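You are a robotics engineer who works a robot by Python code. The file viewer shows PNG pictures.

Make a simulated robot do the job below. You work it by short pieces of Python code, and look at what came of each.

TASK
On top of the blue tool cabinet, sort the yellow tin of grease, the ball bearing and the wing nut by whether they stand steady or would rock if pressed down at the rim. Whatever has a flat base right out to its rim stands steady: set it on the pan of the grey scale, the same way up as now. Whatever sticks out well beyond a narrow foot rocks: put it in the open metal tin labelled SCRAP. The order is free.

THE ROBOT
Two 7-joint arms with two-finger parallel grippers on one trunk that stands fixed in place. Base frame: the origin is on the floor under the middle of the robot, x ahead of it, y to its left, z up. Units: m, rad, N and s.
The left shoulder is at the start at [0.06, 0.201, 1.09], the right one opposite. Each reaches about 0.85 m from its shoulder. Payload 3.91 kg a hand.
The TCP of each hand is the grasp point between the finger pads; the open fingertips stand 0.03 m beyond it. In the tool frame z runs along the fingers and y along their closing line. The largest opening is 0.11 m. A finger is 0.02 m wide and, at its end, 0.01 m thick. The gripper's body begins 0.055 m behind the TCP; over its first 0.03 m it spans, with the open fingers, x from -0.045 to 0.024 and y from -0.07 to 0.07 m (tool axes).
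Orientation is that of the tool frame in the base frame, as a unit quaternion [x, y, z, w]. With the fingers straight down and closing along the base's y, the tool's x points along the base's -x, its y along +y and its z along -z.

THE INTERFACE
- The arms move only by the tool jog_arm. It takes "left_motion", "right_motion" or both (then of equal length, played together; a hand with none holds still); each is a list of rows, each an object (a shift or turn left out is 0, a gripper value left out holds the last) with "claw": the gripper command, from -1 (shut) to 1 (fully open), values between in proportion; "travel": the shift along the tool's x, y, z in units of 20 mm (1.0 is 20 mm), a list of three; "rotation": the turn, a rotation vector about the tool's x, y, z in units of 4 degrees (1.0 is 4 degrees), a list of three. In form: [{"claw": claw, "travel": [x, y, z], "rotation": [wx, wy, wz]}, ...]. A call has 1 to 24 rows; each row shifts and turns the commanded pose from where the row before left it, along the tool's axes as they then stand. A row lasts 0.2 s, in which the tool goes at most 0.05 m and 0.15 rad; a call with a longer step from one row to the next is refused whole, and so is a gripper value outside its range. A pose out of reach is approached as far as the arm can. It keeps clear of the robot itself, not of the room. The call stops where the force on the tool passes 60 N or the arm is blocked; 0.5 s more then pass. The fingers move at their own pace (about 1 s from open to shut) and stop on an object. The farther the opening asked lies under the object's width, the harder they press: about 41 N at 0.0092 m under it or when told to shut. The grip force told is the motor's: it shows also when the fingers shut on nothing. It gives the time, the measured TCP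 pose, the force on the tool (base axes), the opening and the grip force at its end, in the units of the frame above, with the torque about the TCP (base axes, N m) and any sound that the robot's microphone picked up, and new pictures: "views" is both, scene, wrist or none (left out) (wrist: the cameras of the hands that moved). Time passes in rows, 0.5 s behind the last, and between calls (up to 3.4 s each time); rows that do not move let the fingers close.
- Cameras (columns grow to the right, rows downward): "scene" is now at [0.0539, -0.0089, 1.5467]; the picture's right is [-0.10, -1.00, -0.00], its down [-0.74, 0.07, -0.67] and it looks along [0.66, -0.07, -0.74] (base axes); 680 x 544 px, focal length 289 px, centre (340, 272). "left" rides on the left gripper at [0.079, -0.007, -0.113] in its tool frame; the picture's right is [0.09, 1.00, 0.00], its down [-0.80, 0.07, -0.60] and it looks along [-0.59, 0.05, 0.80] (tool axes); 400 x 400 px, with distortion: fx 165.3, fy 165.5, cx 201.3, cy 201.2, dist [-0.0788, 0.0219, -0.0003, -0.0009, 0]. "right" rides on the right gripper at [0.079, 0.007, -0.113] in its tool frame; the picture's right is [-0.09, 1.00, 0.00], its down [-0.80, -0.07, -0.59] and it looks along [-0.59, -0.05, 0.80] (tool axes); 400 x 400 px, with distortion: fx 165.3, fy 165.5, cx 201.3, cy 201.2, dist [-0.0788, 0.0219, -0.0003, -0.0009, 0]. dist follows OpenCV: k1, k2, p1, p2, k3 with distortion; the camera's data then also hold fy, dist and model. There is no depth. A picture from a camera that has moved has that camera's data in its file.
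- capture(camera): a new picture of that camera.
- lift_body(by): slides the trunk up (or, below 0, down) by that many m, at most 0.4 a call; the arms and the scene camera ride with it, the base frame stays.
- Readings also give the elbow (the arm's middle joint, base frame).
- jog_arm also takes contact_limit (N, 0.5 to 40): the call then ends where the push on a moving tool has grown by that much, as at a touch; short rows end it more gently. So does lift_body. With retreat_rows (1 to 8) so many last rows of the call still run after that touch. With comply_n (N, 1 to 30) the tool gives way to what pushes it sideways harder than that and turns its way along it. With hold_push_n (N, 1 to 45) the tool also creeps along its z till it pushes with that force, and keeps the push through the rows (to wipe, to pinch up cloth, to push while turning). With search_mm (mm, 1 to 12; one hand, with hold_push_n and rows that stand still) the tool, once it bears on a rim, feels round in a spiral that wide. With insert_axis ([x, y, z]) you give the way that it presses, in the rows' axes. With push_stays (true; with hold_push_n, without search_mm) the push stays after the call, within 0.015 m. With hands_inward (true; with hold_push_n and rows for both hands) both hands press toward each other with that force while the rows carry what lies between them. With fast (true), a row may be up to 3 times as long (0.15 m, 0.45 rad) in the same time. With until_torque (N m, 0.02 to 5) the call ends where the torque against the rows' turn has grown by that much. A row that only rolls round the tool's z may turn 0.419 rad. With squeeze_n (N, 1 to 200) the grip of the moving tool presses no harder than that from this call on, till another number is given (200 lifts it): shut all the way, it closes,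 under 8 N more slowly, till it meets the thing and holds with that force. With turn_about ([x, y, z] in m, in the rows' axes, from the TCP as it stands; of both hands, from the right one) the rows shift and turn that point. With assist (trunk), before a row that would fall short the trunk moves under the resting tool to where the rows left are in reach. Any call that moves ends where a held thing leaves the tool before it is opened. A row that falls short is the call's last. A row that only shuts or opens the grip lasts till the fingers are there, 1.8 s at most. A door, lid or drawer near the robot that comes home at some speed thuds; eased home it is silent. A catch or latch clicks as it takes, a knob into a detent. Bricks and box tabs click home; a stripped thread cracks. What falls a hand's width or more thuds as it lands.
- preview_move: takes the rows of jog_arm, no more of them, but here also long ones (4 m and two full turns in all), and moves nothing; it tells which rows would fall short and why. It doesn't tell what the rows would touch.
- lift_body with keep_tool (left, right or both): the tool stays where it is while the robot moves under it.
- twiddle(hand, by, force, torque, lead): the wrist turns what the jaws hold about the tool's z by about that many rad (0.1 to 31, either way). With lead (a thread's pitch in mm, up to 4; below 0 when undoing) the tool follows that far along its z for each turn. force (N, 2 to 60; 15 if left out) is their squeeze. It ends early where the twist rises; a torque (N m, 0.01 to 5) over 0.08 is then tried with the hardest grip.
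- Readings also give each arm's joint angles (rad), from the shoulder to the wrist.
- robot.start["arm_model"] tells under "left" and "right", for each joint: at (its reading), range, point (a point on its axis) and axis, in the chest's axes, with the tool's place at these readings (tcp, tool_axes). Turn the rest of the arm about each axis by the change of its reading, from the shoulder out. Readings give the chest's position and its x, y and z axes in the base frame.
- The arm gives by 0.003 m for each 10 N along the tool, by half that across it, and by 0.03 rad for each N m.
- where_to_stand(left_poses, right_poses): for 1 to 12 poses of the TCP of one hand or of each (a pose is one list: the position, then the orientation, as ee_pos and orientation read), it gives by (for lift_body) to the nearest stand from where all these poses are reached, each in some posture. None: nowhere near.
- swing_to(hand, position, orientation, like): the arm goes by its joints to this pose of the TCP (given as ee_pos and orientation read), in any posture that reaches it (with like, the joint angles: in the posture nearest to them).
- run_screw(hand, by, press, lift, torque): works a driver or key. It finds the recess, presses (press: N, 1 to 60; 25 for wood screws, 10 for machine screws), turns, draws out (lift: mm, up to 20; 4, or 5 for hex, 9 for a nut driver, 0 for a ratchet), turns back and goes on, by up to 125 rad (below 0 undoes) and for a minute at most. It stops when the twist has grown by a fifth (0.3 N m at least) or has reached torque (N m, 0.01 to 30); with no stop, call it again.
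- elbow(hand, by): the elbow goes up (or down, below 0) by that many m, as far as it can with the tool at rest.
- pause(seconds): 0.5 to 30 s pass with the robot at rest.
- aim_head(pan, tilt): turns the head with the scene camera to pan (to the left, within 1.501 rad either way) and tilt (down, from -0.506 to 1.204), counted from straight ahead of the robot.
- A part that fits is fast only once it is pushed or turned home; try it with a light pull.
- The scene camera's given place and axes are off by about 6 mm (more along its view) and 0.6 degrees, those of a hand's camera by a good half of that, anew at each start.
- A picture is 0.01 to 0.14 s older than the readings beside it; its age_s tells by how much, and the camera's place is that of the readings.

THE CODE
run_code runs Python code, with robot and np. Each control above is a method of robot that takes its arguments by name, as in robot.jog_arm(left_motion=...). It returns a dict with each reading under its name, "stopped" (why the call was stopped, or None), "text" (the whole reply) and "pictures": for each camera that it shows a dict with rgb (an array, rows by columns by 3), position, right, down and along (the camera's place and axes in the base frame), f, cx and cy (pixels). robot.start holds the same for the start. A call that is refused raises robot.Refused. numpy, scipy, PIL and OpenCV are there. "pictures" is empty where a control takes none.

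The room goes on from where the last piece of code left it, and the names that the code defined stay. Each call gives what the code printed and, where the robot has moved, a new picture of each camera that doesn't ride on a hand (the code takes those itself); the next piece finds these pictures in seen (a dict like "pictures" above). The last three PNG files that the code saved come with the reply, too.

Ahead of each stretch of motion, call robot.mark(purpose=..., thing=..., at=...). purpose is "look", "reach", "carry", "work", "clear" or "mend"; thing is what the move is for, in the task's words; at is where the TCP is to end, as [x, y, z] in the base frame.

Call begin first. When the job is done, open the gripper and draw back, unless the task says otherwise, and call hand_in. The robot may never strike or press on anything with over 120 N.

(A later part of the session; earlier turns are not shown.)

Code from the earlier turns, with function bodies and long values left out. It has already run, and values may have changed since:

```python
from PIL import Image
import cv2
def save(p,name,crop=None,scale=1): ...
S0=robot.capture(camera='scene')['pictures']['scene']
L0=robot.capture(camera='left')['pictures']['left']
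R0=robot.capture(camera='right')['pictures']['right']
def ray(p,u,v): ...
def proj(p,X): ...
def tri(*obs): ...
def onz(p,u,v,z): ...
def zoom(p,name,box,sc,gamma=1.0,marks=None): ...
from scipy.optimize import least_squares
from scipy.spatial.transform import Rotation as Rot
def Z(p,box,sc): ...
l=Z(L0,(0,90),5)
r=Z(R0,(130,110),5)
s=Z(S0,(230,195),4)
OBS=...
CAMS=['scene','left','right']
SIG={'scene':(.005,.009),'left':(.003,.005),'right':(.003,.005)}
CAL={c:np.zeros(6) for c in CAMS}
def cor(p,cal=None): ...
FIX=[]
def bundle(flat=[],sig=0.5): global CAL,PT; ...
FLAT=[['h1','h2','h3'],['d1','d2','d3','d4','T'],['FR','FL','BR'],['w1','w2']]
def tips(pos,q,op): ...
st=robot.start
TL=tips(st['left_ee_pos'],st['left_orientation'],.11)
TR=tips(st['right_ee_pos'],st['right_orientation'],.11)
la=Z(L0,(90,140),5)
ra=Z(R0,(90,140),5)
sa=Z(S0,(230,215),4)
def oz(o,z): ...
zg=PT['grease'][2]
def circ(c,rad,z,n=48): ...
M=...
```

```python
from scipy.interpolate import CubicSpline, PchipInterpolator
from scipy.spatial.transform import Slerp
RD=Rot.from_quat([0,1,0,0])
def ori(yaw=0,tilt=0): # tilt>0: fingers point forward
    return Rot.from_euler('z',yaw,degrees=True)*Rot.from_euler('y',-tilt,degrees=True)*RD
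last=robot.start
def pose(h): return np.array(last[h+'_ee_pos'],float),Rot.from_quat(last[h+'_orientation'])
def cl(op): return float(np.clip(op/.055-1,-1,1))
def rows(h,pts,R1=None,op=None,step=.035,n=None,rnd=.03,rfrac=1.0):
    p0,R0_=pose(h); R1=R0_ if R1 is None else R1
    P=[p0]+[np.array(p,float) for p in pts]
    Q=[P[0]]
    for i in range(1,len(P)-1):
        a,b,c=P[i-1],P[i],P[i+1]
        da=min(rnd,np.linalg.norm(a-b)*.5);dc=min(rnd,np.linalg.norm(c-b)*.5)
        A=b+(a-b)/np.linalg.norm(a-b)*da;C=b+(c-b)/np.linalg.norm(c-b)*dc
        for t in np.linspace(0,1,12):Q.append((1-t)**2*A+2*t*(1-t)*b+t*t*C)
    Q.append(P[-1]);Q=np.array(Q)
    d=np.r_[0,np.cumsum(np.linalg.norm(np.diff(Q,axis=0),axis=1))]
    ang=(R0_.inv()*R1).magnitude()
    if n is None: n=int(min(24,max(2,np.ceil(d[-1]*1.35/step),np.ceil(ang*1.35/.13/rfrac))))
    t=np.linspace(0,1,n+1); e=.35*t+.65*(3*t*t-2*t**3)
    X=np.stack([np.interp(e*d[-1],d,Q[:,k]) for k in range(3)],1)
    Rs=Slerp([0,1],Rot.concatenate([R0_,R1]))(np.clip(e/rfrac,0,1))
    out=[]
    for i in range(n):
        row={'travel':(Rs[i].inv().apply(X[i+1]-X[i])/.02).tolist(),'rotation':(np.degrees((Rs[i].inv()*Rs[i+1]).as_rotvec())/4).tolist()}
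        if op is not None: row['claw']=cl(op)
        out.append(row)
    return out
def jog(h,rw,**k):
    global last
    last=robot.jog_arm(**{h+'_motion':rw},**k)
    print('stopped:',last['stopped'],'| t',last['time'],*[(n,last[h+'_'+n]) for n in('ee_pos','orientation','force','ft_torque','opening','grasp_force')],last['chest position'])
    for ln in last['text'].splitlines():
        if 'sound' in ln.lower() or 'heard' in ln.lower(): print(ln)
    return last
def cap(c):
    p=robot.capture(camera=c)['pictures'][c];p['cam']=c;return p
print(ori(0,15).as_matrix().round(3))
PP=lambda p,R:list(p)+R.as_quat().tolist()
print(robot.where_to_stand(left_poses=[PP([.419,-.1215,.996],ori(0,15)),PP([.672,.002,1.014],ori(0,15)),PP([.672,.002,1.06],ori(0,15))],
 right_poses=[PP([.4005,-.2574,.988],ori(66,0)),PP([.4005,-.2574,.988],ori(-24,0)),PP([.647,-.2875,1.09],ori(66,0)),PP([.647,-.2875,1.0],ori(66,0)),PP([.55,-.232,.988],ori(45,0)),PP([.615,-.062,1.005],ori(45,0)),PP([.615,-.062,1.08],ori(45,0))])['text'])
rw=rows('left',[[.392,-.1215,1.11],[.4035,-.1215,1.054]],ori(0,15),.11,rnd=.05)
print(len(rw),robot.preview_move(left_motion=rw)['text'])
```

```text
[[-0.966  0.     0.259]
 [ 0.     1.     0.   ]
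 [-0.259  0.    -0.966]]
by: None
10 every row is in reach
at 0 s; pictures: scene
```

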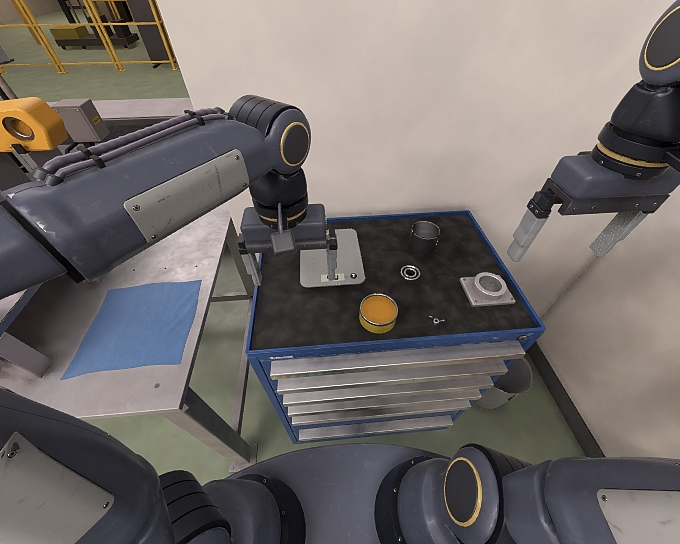

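```python
for p,y,t in [([.419,-.1215,.996],0,15),([.672,.002,1.014],0,15),([.672,.002,1.06],0,15),([.672,.002,1.06],0,20),([.65,.002,1.06],0,15)]:
    print('L',p,y,t,robot.where_to_stand(left_poses=[PP(p,ori(y,t))])['text'])
for p,y,t in [([.4005,-.2574,.988],66,0),([.4005,-.2574,.988],-24,0),([.647,-.2875,1.09],66,0),([.647,-.2875,1.09],0,0),([.647,-.2875,1.0],0,0),([.637,-.2875,1.09],0,10),([.55,-.232,.988],45,0),([.615,-.062,1.005],45,0),([.615,-.062,1.08],45,0),([.615,-.062,1.04],45,0)]:
    print('R',p,y,t,robot.where_to_stand(right_poses=[PP(p,ori(y,t))])['text'])
def prev(h,poses):
    p,R=pose(h);out=[]
    for q,Q in poses:
        q=np.array(q);out.append({'travel':(R.inv().apply(q-p)/.02).tolist(),'rotation':(np.degrees((R.inv()*Q).as_rotvec())/4).tolist()});p,R=q,Q
    print(robot.preview_move(**{h+'_motion':out})['text'])
prev('left',[([.4035,-.1215,1.054],ori(0,15)),([.419,-.1215,.996],ori(0,15)),([.419,-.1215,1.05],ori(0,15)),([.672,.002,1.05],ori(0,15)),([.672,.002,1.01],ori(0,15))])
```

```text
L [0.419, -0.1215, 0.996] 0 15 by: 0.0
L [0.672, 0.002, 1.014] 0 15 by: 0.0
L [0.672, 0.002, 1.06] 0 15 by: 0.0
L [0.672, 0.002, 1.06] 0 20 by: 0.0
L [0.65, 0.002, 1.06] 0 15 by: 0.0
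R [0.4005, -0.2574, 0.988] 66 0 by: 0.0
R [0.4005, -0.2574, 0.988] -24 0 by: 0.0
R [0.647, -0.2875, 1.09] 66 0 by: None
R [0.647, -0.2875, 1.09] 0 0 by: None
R [0.647, -0.2875, 1.0] 0 0 by: 0.0
R [0.637, -0.2875, 1.09] 0 10 by: 0.0
R [0.55, -0.232, 0.988] 45 0 by: 0.0
R [0.615, -0.062, 1.005] 45 0 by: 0.0
R [0.615, -0.062, 1.08] 45 0 by: 0.0
R [0.615, -0.062, 1.04] 45 0 by: 0.0
every row is in reach
at 0 s; pictures: scene
```

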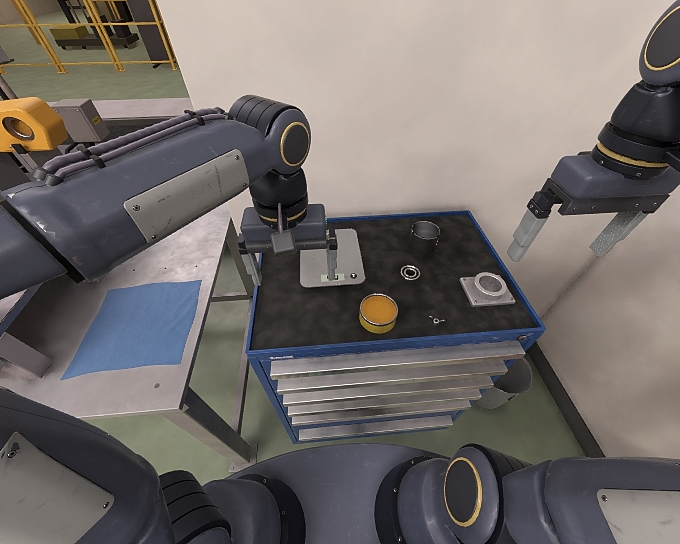

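```python
robot.mark(purpose='reach',thing='yellow tin of grease',at=[.419,-.1215,.996])
jog('left',rw)
L1=cap('left');S1=cap('scene')
M=np.vstack([circ(PT['grease'],.0425,zg),circ(PT['grease'],.0415,zg-.042),PT['nut'],PT['bearing'],PT['T'],PT['d1'],PT['d2'],PT['d3'],PT['d4'],PT['scrap']])
zoom(L1,'a.png',(0,90,400,330),4,0.7,proj(cor(L1),M))
zoom(S1,'c.png',(230,195,560,365),4,0.8)
```

```text
stopped: None | t 3.2 ('ee_pos', [0.4024, -0.1219, 1.0572]) ('orientation', [-0.001, 0.992, 0.001, 0.13]) ('force', [-1.7, -0.2, -0.5]) ('ft_torque', [0.02, -0.04, 0.0]) ('opening', 0.1099) ('grasp_force', 0.1) [0.001, -0.0015, 1.0895]
at 3 s; pictures: scene, a.png, c.png
```

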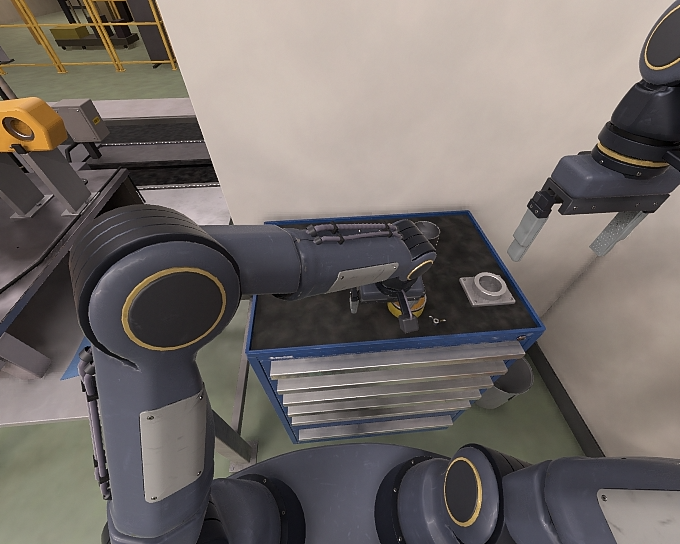

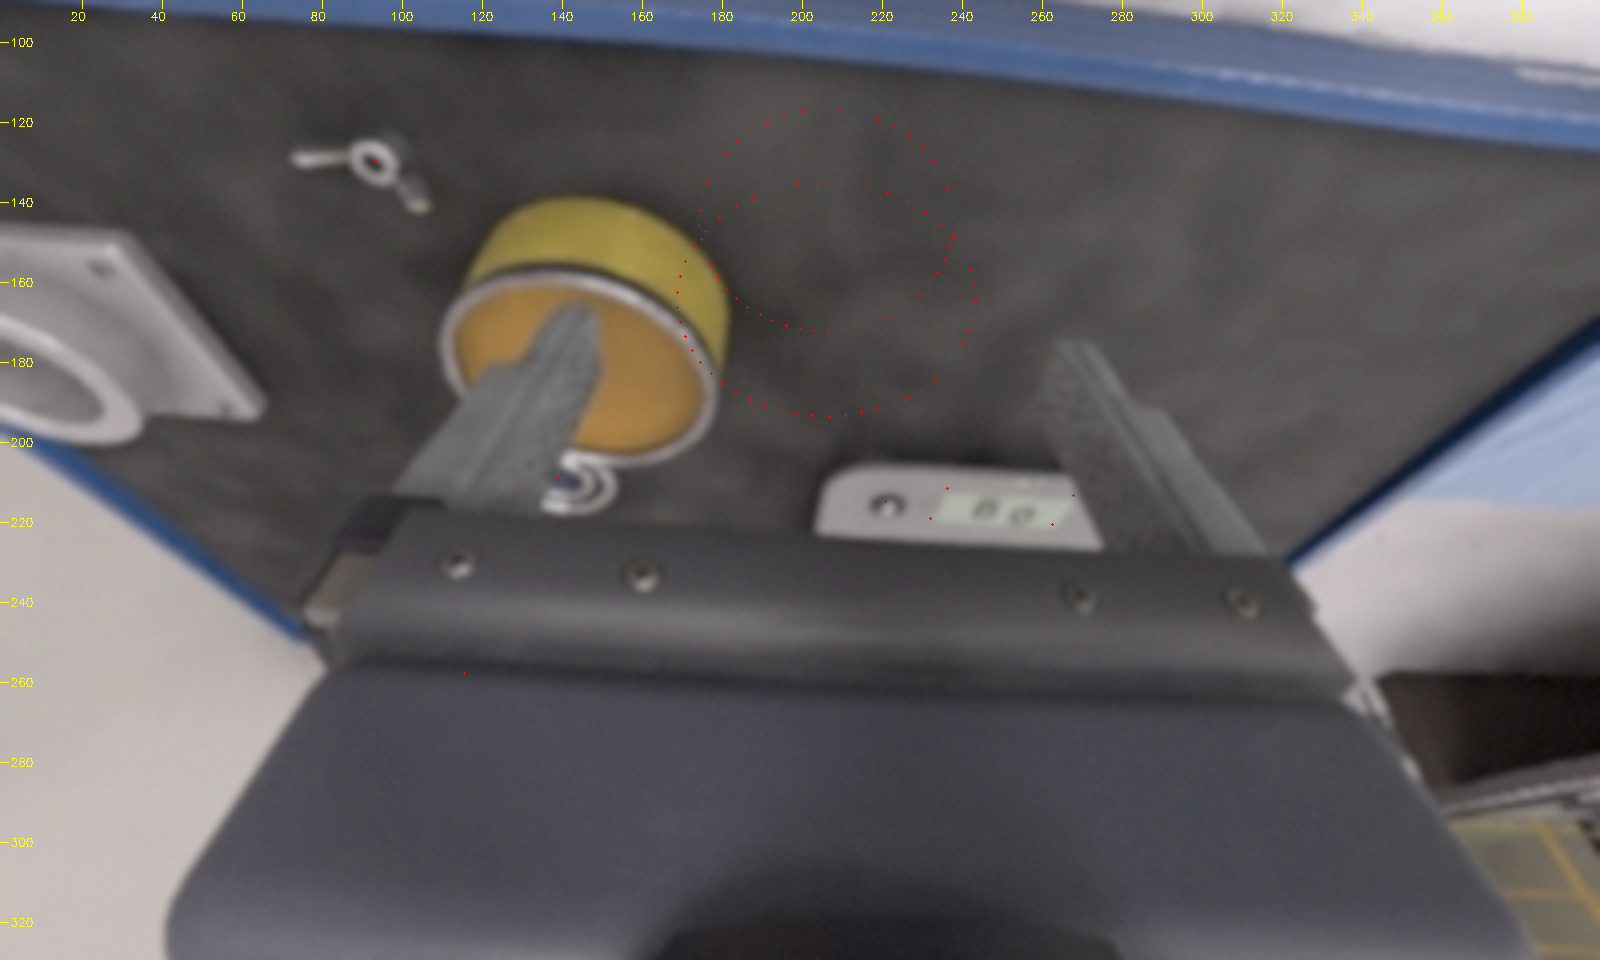

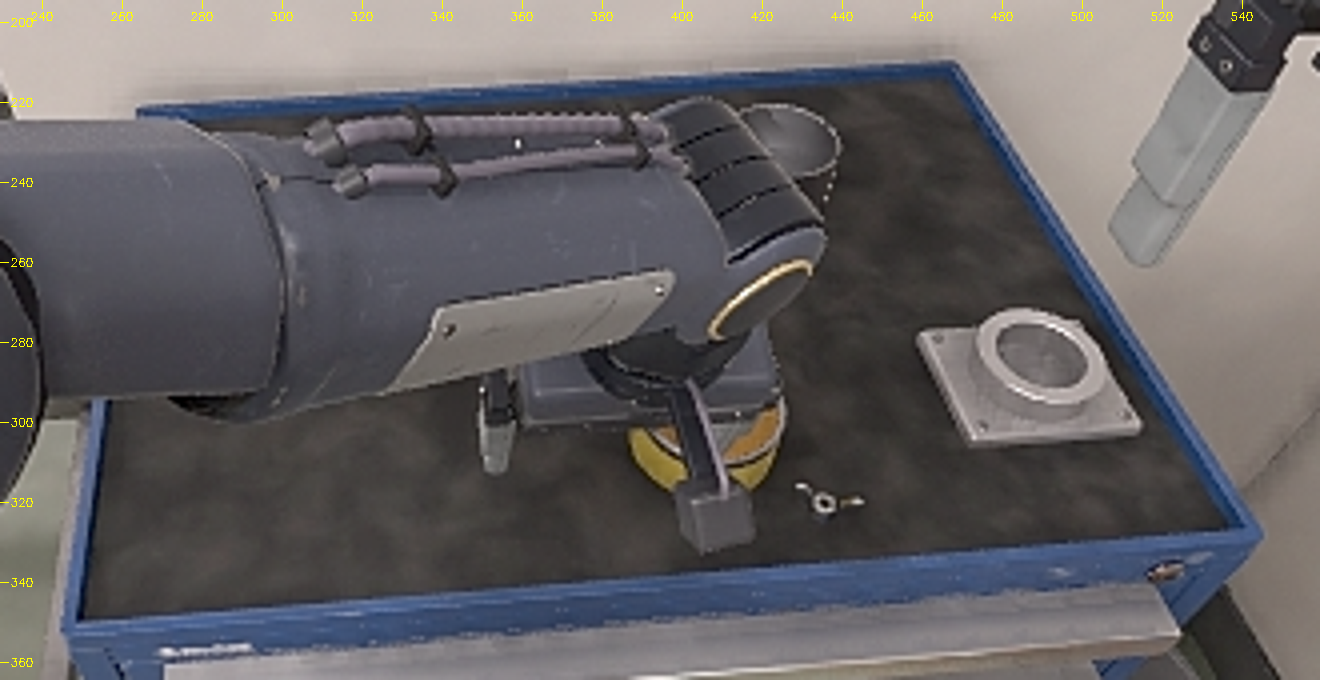

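```python
print(last['text'])
l1=Z(L1,(0,90),4)
OBS['nut'].append(l1(374,162));OBS['h1'].append(l1(101,267));OBS['h2'].append(l1(226,408));OBS['T'].append(l1(888,505))
OBS['d1'].append(l1(950,491));OBS['d4'].append(l1(934,524));OBS['d3'].append(l1(1060,529));OBS['w1'].append(l1(419,205));OBS['w2'].append(l1(303,158))
bundle(FLAT)
L1b=cap('left');R1=cap('right');S1b=cap('scene')
rim=[l1(*a) for a in[(446,345),(470,297),(545,277),(620,292),(680,330),(712,385),(690,440),(630,459),(458,385)]]
def fitc(obs,z,rad=None):
    P=np.array([oz(o,z) for o in obs])
    o=least_squares(lambda x:np.hypot(P[:,0]-x[0],P[:,1]-x[1])-(rad or x[2]),[P[:,0].mean(),P[:,1].mean(),.04])
    return o.x.round(4),np.abs(o.fun).max().round(4)
zg=PT['grease'][2]
for z in (zg-.003,zg,zg+.003):print(z,fitc(rim,z))
G=fitc(rim,zg)[0]
M=np.vstack([circ(G,.0425,zg),circ(G,.0415,zg-.042)])
zoom(L1b,'a.png',(60,110,220,230),6,0.7,proj(cor(L1b),M))
zoom(R1,'b.png',(130,110,340,230),5,0.7,proj(cor(R1),M))
zoom(S1b,'c.png',(340,260,470,345),7,0.7,proj(cor(S1b),M))
```

```text
time: 3.2
left_ee_pos: [0.4024, -0.1219, 1.0572]
left_orientation: [-0.001, 0.992, 0.001, 0.13]
left_force: [-1.7, -0.2, -0.5]
left_ft_torque: [0.02, -0.04, 0.0]
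left_opening: 0.1099
left_grasp_force: 0.1
left_joint angles: [-0.909, 0.735, -0.023, 1.559, -0.485, 1.011, 1.141]
left_elbow: [0.2016, 0.1212, 1.3877]
right_ee_pos: [0.3111, -0.3206, 1.2986]
right_orientation: [0.001, 1.0, 0.001, -0.001]
right_force: [-0.2, -0.8, 0.2]
right_ft_torque: [-0.02, -0.02, -0.01]
right_opening: 0.11
right_grasp_force: 0.0
right_joint angles: [0.305, -0.147, 0.347, 1.4, -0.314, 1.88, -0.058]
right_elbow: [0.0144, -0.3004, 1.4105]
left joints allow a turn about the tool's z of: [4.538, -2.793]
trunk travel left (down, up): [-0.534, 0.056]
chest position: [0.001, -0.0015, 1.0895]
chest axes: [[1.0, 0.0, -0.0011], [0.0, 1.0, 0.001], [0.0011, -0.001, 1.0]]
head pan, tilt: [-0.098, 0.838]
scene [-0.0086  0.0008  0.0003 -0.0029 -0.0052 -0.0114]
left [-0.0042 -0.0004  0.0009 -0.0009 -0.0043  0.0022]
right [-0.0041  0.0039  0.0032 -0.0052 -0.0014  0.0053]
bearing [ 0.5488 -0.2314  0.9729] [0.0026 0.0015 0.0028] [0.1, 0.2, 0.1]
nut [ 0.3999 -0.2571  0.9666] [0.0017 0.0013 0.0023] [0.2, 0.3, 0.1, 0.1]
grease [ 0.4206 -0.1214  0.9992] [0.0017 0.001  0.0023] [0.2, 0.2, 0.8]
h1 [ 0.4431 -0.369   0.9706] [0.0019 0.0017 0.002 ] [0.3, 0.4, 0.3, 0.2]
h2 [ 0.5147 -0.3685  0.9707] [0.0023 0.0018 0.002 ] [0.3, 0.1, 0.2, 0.2]
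h3 [ 0.4441 -0.4604  0.9708] [0.0023 0.0022 0.0021] [0.2, 0.2]
ftop [ 0.4771 -0.4134  0.9932] [0.0036 0.0028 0.0046] [0.1, 0.1]
T [ 0.5476 -0.0795  0.9753] [0.0019 0.0012 0.0016] [0.5, 0.2, 0.1]
FR [ 0.3551 -0.4949  0.9726] [0.0023 0.0029 0.0032] [0.2, 0.2]
BR [ 0.7999 -0.4906  0.9726] [0.0058 0.0043 0.0032] [0.2, 0.2]
d1 [ 0.5342 -0.0536  0.9752] [0.0019 0.0011 0.0016] [0.2, 0.4, 0.3]
d2 [0.5336 0.0063 0.9754] [0.0019 0.0013 0.0017] [0.1, 0.1]
d3 [0.5585 0.0066 0.9755] [0.0021 0.0013 0.0016] [0.4, 0.5, 0.4]
d4 [ 0.5601 -0.0551  0.9755] [0.002  0.0011 0.0016] [0.6, 0.3, 0.2]
scrap [ 0.6457 -0.287   1.0335] [0.0053 0.0036 0.0042] [0.4, 0.3]
FL [0.3524 0.1739 0.9727] [0.0017 0.0019 0.0031] [0.4, 0.5, 0.1]
w1 [ 0.4075 -0.2429  0.9752] [0.0017 0.0011 0.002 ] [0.4, 0.3, 0.3, 0.2]
w2 [ 0.3947 -0.2714  0.9753] [0.0016 0.0013 0.002 ] [0.6, 0.1, 0.2, 0.1]
0.9962322448014836 (array([ 0.4568, -0.1983,  0.0426]), np.float64(0.001))
0.9992322448014836 (array([ 0.4535, -0.197 ,  0.0418]), np.float64(0.0009))
1.0022322448014835 (array([ 0.4503, -0.1957,  0.041 ]), np.float64(0.0009))
at 3 s; pictures: a.png, b.png, c.png
```

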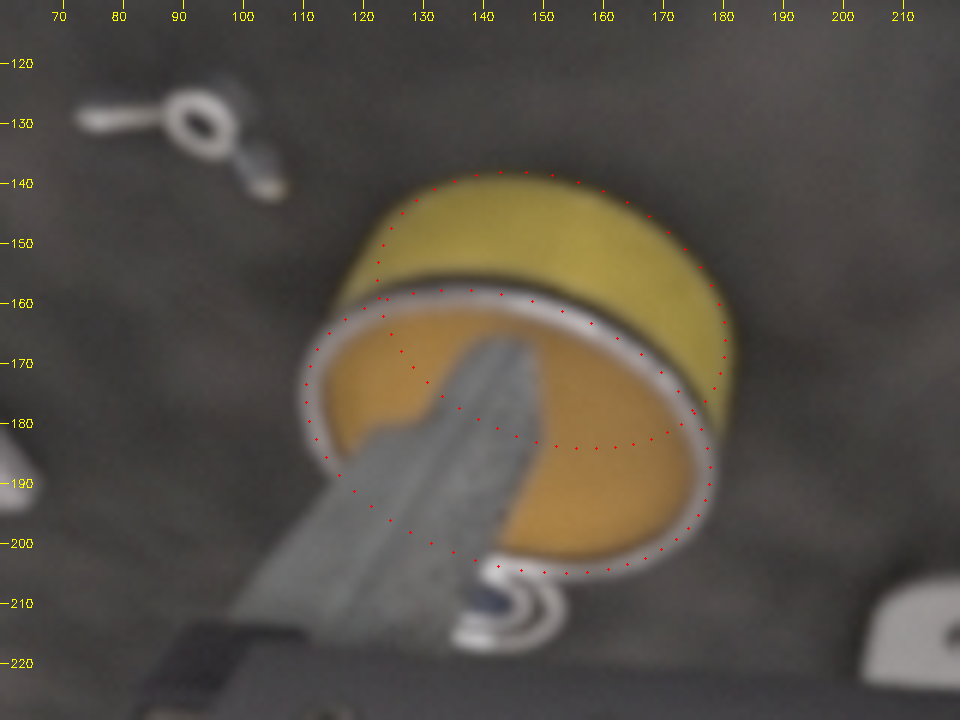

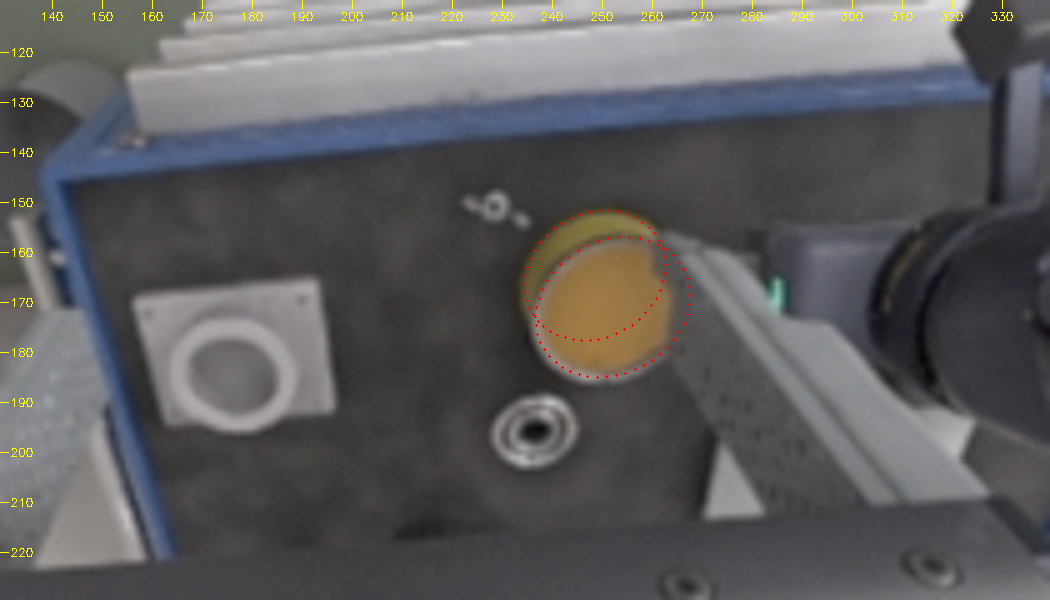

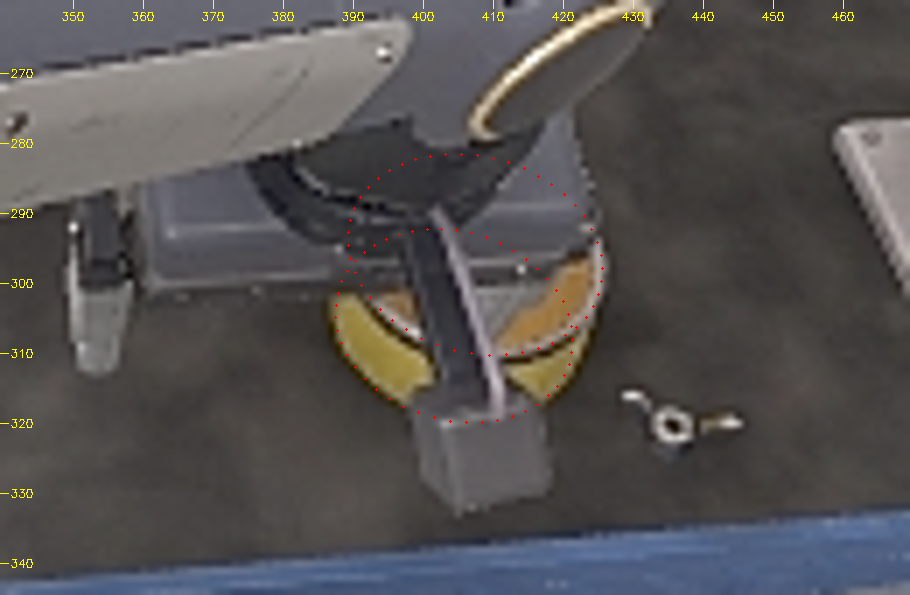

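```python
rw=rows('left',[[.437,-.197,1.050]],ori(0,15),.11,step=.03)
t=robot.preview_move(left_motion=rw)['text'];print(t)
if 'every row' in t:
    robot.mark(purpose='reach',thing='yellow tin of grease',at=[.451,-.197,.998])
    jog('left',rw)
    L2=cap('left')
    zoom(L2,'a.png',(90,90,320,240),5,0.7,proj(cor(L2),M))
```

```text
every row is in reach
stopped: None | t 4.4 ('ee_pos', [0.4366, -0.1973, 1.0487]) ('orientation', [-0.001, 0.991, -0.002, 0.131]) ('force', [0.2, -0.3, -1.1]) ('ft_torque', [0.05, -0.01, 0.03]) ('opening', 0.1099) ('grasp_force', 0.0) [0.0013, -0.002, 1.0895]
at 4 s; pictures: scene, a.png
```

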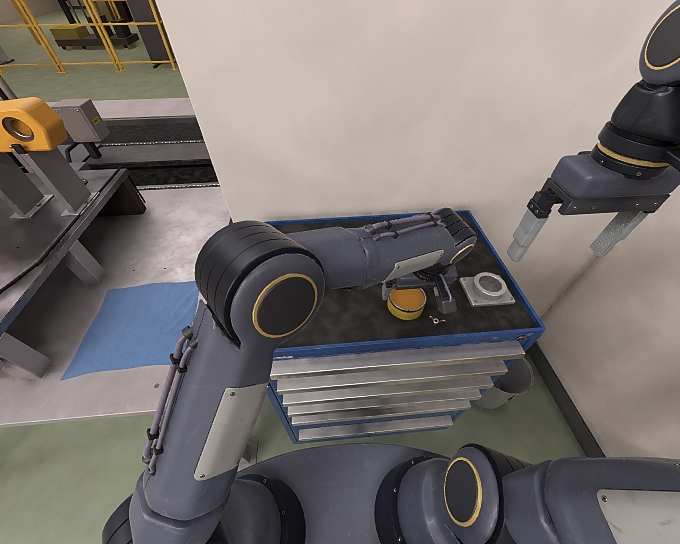

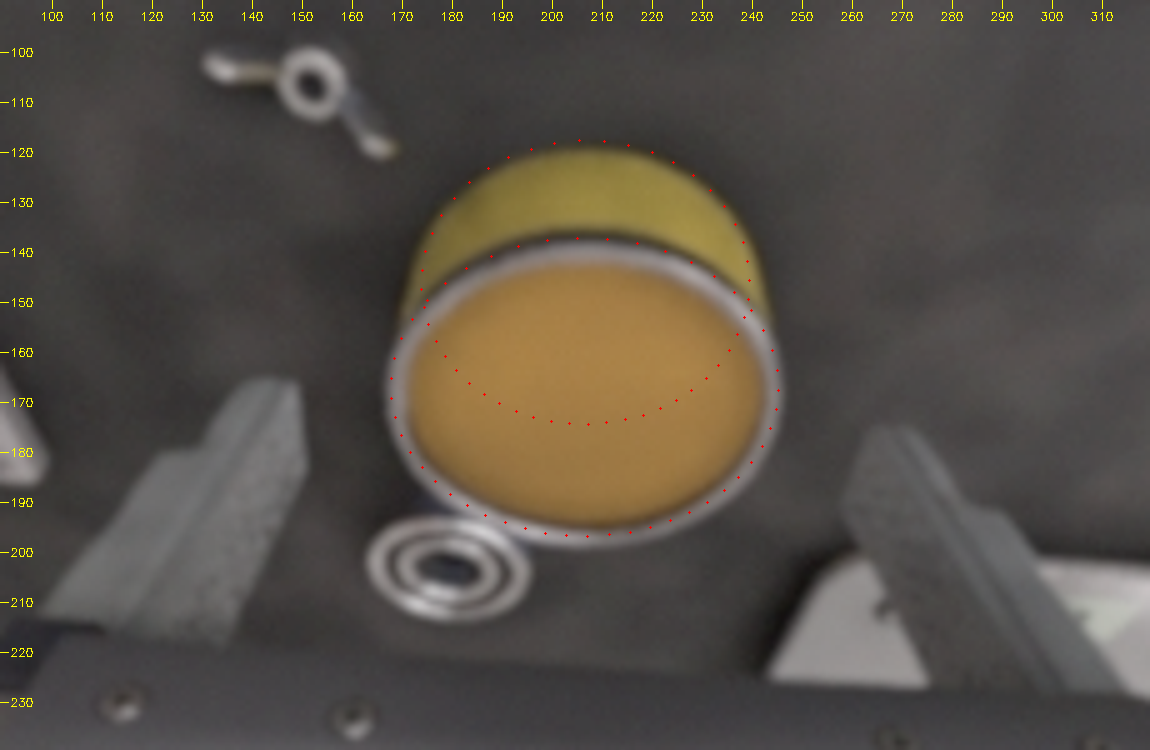

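```python
robot.mark(purpose='reach',thing='yellow tin of grease',at=[.453,-.1975,.999])
rw=rows('left',[[.453,-.1975,.999]],ori(0,15),.11,step=.02)+[{'claw':1},{'claw':-1}]
jog('left',rw,squeeze_n=20)
L3=cap('left')
zoom(L3,'a.png',(90,90,320,260),5,0.7)
```

```text
stopped: None | t 7.3 ('ee_pos', [0.4543, -0.1955, 1.0001]) ('orientation', [0.004, 0.991, 0.0, 0.132]) ('force', [0.0, -0.9, 2.5]) ('ft_torque', [0.14, 0.06, -0.02]) ('opening', 0.0859) ('grasp_force', 20.2) [0.0012, -0.0018, 1.0896]
at 7 s; pictures: scene, a.png
```

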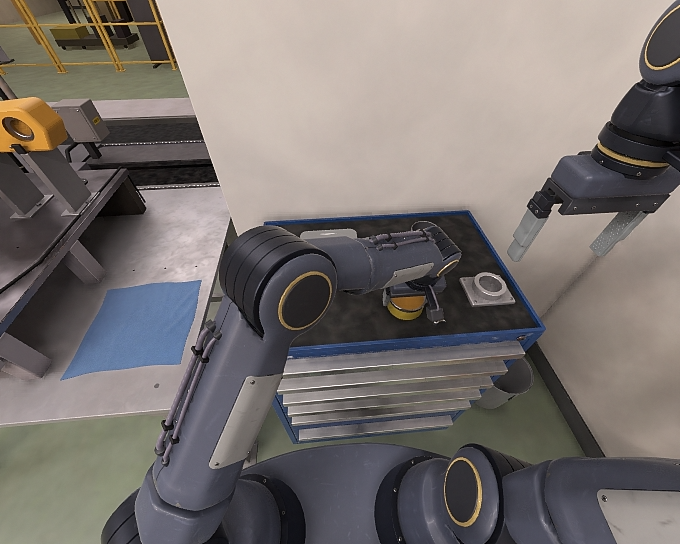

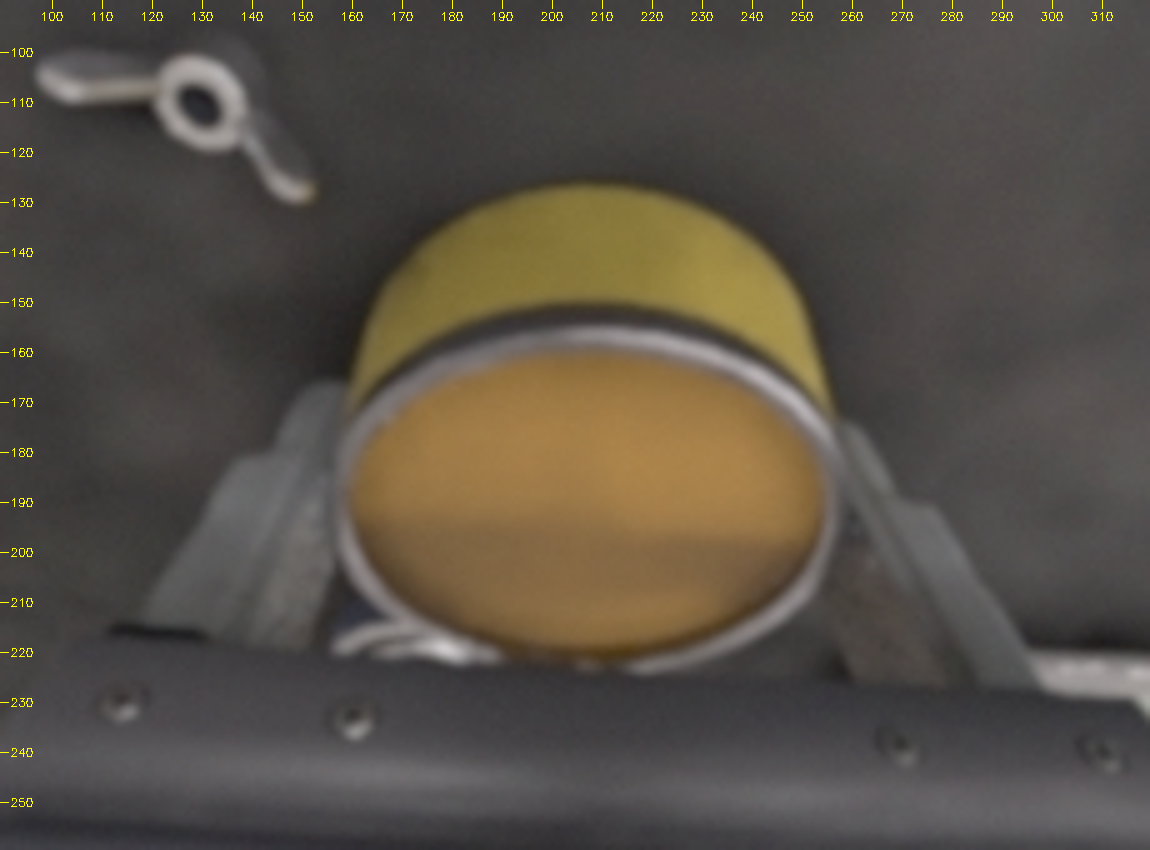

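```python
rw=rows('left',[[.455,-.194,1.056],[.670,.001,1.056],[.670,.001,1.027]],ori(0,15),None,step=.03)
t=robot.preview_move(left_motion=rw)['text'];print(len(rw),t)
if 'every row' in t:
    robot.mark(purpose='carry',thing='yellow tin of grease',at=[.670,.001,1.017])
    jog('left',rw)
    L4=cap('left');S4=cap('scene')
    zoom(L4,'a.png',(70,30,340,260),4,0.8)
    zoom(S4,'c.png',(230,195,560,365),4,0.8)
```

```text
17 every row is in reach
stopped: None | t 11.1 ('ee_pos', [0.6681, 0.0009, 1.0242]) ('orientation', [-0.004, 0.992, 0.002, 0.13]) ('force', [0.2, -1.0, -3.1]) ('ft_torque', [0.03, 0.02, 0.0]) ('opening', 0.0859) ('grasp_force', 20.5) [0.0022, -0.0017, 1.0904]
at 11 s; pictures: scene, a.png, c.png
```

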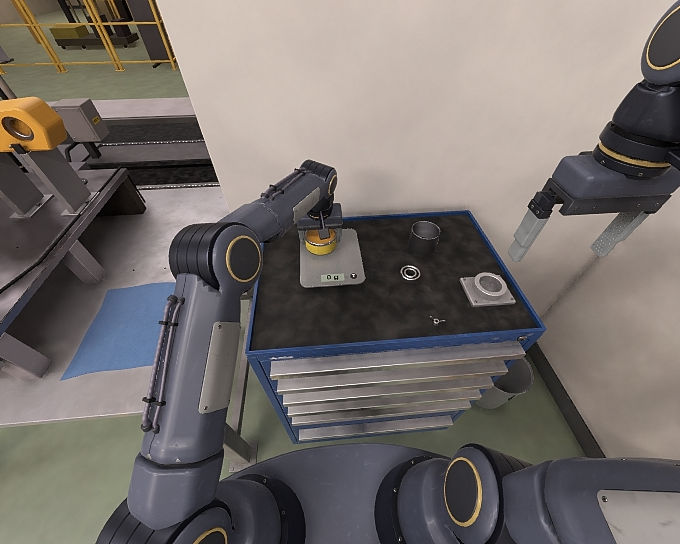

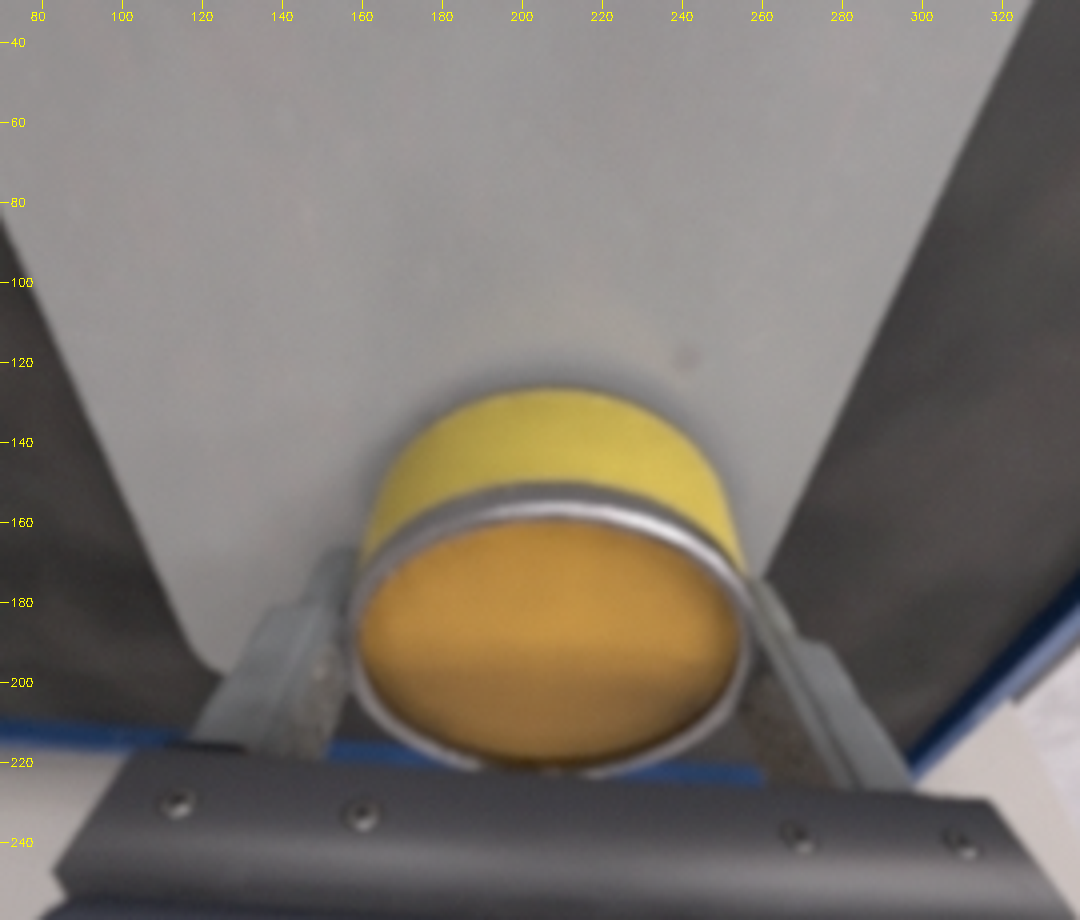

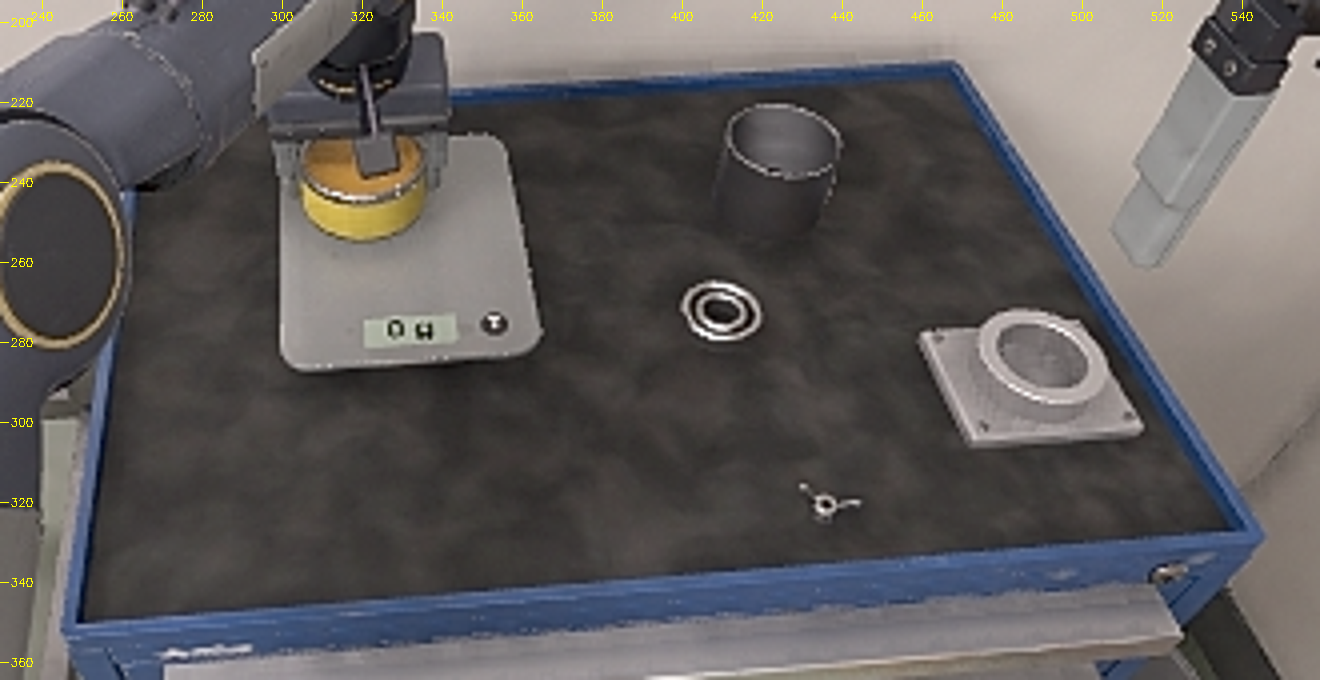

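```python
def lin(h,d,n):
    p,R=pose(h);return [{'travel':(R.inv().apply(np.array(d)/n)/.02).tolist()} for i in range(n)]
robot.mark(purpose='carry',thing='yellow tin of grease',at=[.669,.001,1.016])
jog('left',lin('left',[0,0,-.016],8),contact_limit=3)
S5=cap('scene');zoom(S5,'c.png',(280,205,400,300),8,0.8)
```

```text
stopped: stopped in row 6 (left hand): the force on the tool changed by as much as was asked; the commanded pose now lies on the row's line, as far along as the tool got | t 12.8 ('ee_pos', [0.6683, 0.0005, 1.0169]) ('orientation', [-0.003, 0.991, 0.002, 0.131]) ('force', [0.0, 0.2, -2.9]) ('ft_torque', [-0.02, 0.0, -0.07]) ('opening', 0.0859) ('grasp_force', 20.0) [0.0021, -0.0017, 1.0904]
at 13 s; pictures: scene, c.png
```

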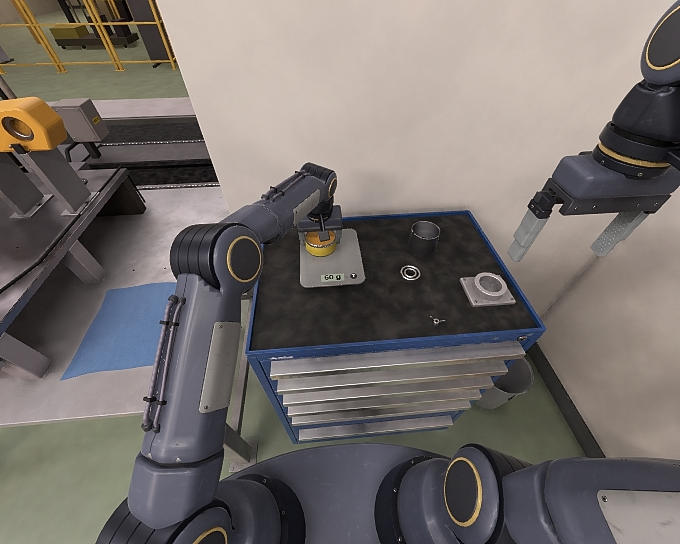

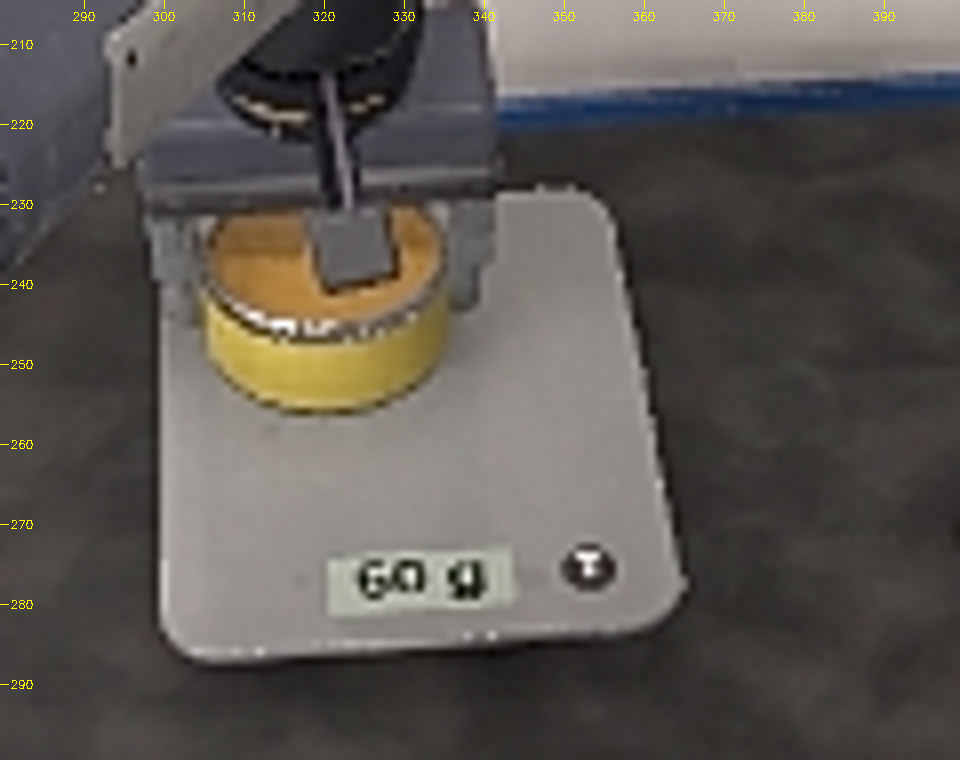

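```python
rw=[{'claw':1}]+rows('left',[[.648,.0005,1.095],[.45,.17,1.16]],ori(0,15),.11,step=.04,rnd=.025)
t=robot.preview_move(left_motion=rw)['text'];print(len(rw),t)
if 'every row' in t:
    robot.mark(purpose='clear',thing='yellow tin of grease',at=[.45,.17,1.16])
    jog('left',rw)
S6=cap('scene');R2=cap('right')
l2=Z(L2,(90,90),5);l3=Z(L3,(90,90),5)
OBS['nut']+=[l2(312,84),l3(200,103)];OBS['w1']+=[l2(378,148),l3(293,189)];OBS['w2']+=[l2(222,69),l3(63,86)];OBS['bearing']+=[l2(448,570)]
bundle(FLAT)
M=np.vstack([circ(PT['bearing'],.026,PT['bearing'][2]),PT['nut'],PT['w1'],PT['w2'],circ(PT['scrap'],.0375,PT['scrap'][2]),circ([.670,.0],.0425,1.017),circ([.670,0],.042,.975),circ([.612,-.063],.026,.975)])
zoom(S6,'c.png',(280,205,470,340),6,0.8,proj(cor(S6),M))
```

```text
13 every row is in reach
stopped: None | t 16.9 ('ee_pos', [0.4519, 0.1715, 1.1625]) ('orientation', [0.0, 0.992, -0.001, 0.128]) ('force', [0.1, 0.3, -0.5]) ('ft_torque', [-0.01, 0.01, -0.02]) ('opening', 0.1096) ('grasp_force', 0.0) [0.0009, -0.0009, 1.0894]
scene [-0.0076  0.0015 -0.0005 -0.0017 -0.0079 -0.0127]
left [-0.0049 -0.0009  0.0007 -0.0025 -0.      0.0003]
right [-0.0041  0.0035  0.0033 -0.008  -0.0015  0.0034]
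bearing [ 0.5512 -0.2316  0.9712] [0.0022 0.0011 0.002 ] [0.1, 0.3, 0.1, 0.2]
nut [ 0.4014 -0.2573  0.965 ] [0.0014 0.001  0.0021] [0.2, 0.3, 0.1, 0.9, 0.5, 0.6]
grease [ 0.4216 -0.1212  0.9981] [0.0015 0.001  0.0022] [0.2, 0.2, 0.7]
h1 [ 0.4447 -0.3697  0.9693] [0.0017 0.0016 0.0018] [0.4, 0.3, 0.3, 0.2]
h2 [ 0.5169 -0.3689  0.9693] [0.002  0.0017 0.0019] [0.3, 0.3, 0.2, 0.4]
h3 [ 0.4461 -0.4612  0.9694] [0.002 0.002 0.002] [0.2, 0.2]
ftop [ 0.4794 -0.4142  0.9914] [0.0034 0.0027 0.0046] [0.1, 0.1]
T [ 0.5485 -0.0785  0.9748] [0.0019 0.0011 0.0016] [0.4, 0.2, 0.2]
FR [ 0.3572 -0.4966  0.9702] [0.002  0.0026 0.0029] [0.2, 0.2]
BR [ 0.8048 -0.4914  0.9702] [0.005  0.0039 0.0029] [0.2, 0.3]
d1 [ 0.5348 -0.0526  0.9746] [0.0018 0.0011 0.0016] [0.2, 0.5, 0.4]
d2 [0.5342 0.0073 0.9749] [0.0019 0.0013 0.0017] [0.1, 0.1]
d3 [0.5591 0.0079 0.975 ] [0.0021 0.0013 0.0016] [0.4, 0.5, 0.5]
d4 [ 0.5608 -0.0541  0.975 ] [0.002  0.0011 0.0016] [0.5, 0.3, 0.2]
scrap [ 0.6487 -0.2872  1.0317] [0.0052 0.0036 0.0043] [0.4, 0.4]
FL [0.3528 0.1753 0.9703] [0.0018 0.0018 0.0029] [0.5, 0.7, 0.2]
w1 [ 0.4091 -0.243   0.9737] [0.0013 0.0009 0.0017] [0.5, 0.3, 0.3, 0.7, 0.7, 0.8]
w2 [ 0.3963 -0.2718  0.9737] [0.0013 0.001  0.0017] [0.6, 0.0, 0.2, 0.9, 0.5, 0.3]
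at 17 s; pictures: scene, c.png
```

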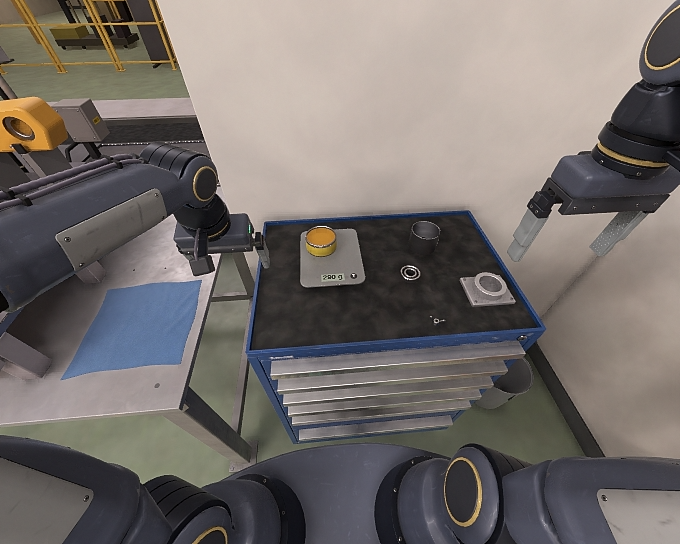

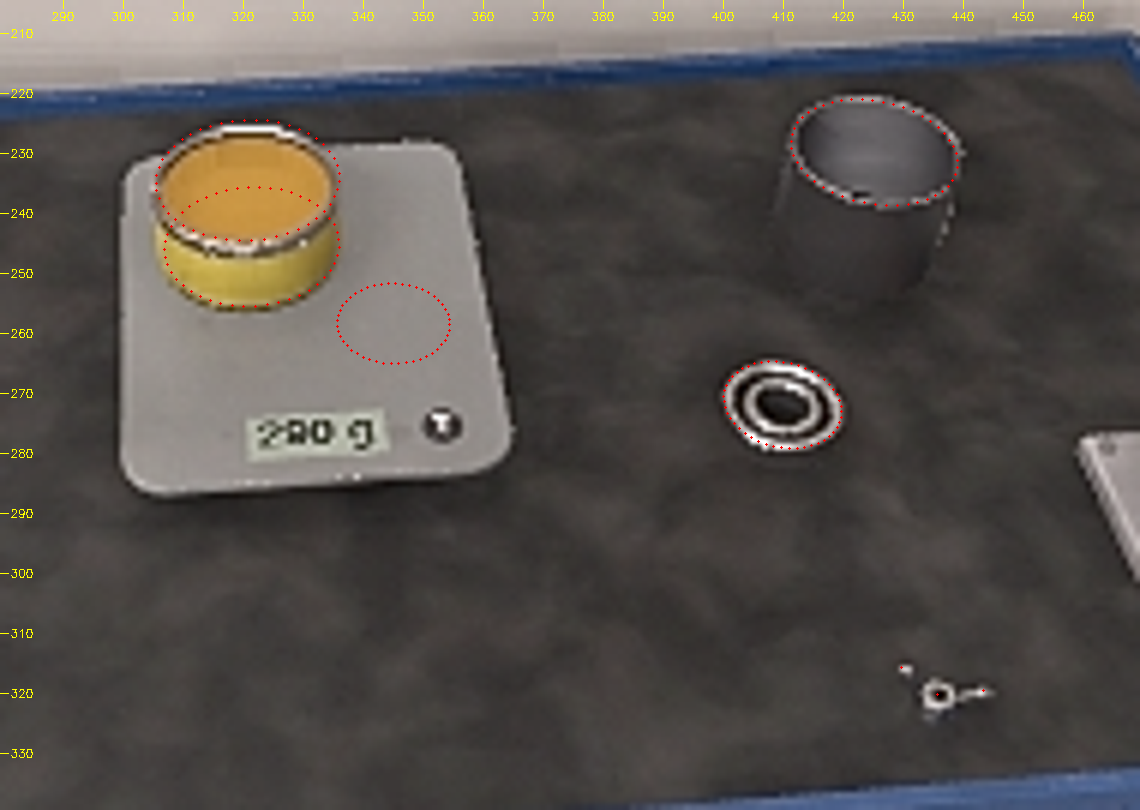

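```python
N=PT['nut'].copy()
rw=rows('right',[[N[0],N[1],1.09],[N[0],N[1],1.025]],ori(66,0),.042,step=.038,rnd=.05)
t=robot.preview_move(right_motion=rw)['text'];print(len(rw),t)
if 'every row' in t:
    robot.mark(purpose='reach',thing='wing nut',at=[N[0],N[1],.989])
    jog('right',rw)
    R3=cap('right');S7=cap('scene')
    M=np.vstack([circ(PT['bearing'],.026,PT['bearing'][2]),PT['nut'],PT['w1'],PT['w2'],tips(last['right_ee_pos'],last['right_orientation'],last['right_opening'])])
    zoom(R3,'a.png',(120,90,340,240),5,0.7,proj(cor(R3),M))
    zoom(S7,'c.png',(380,240,540,360),6,0.8,proj(cor(S7),M))
```

```text
12 every row is in reach
stopped: None | t 19.8 ('ee_pos', [0.401, -0.2562, 1.0246]) ('orientation', [-0.546, 0.838, 0.001, -0.001]) ('force', [0.3, -0.3, 0.4]) ('ft_torque', [0.0, -0.03, 0.01]) ('opening', 0.0416) ('grasp_force', 0.1) [0.0013, -0.0008, 1.0894]
at 20 s; pictures: scene, a.png, c.png
```

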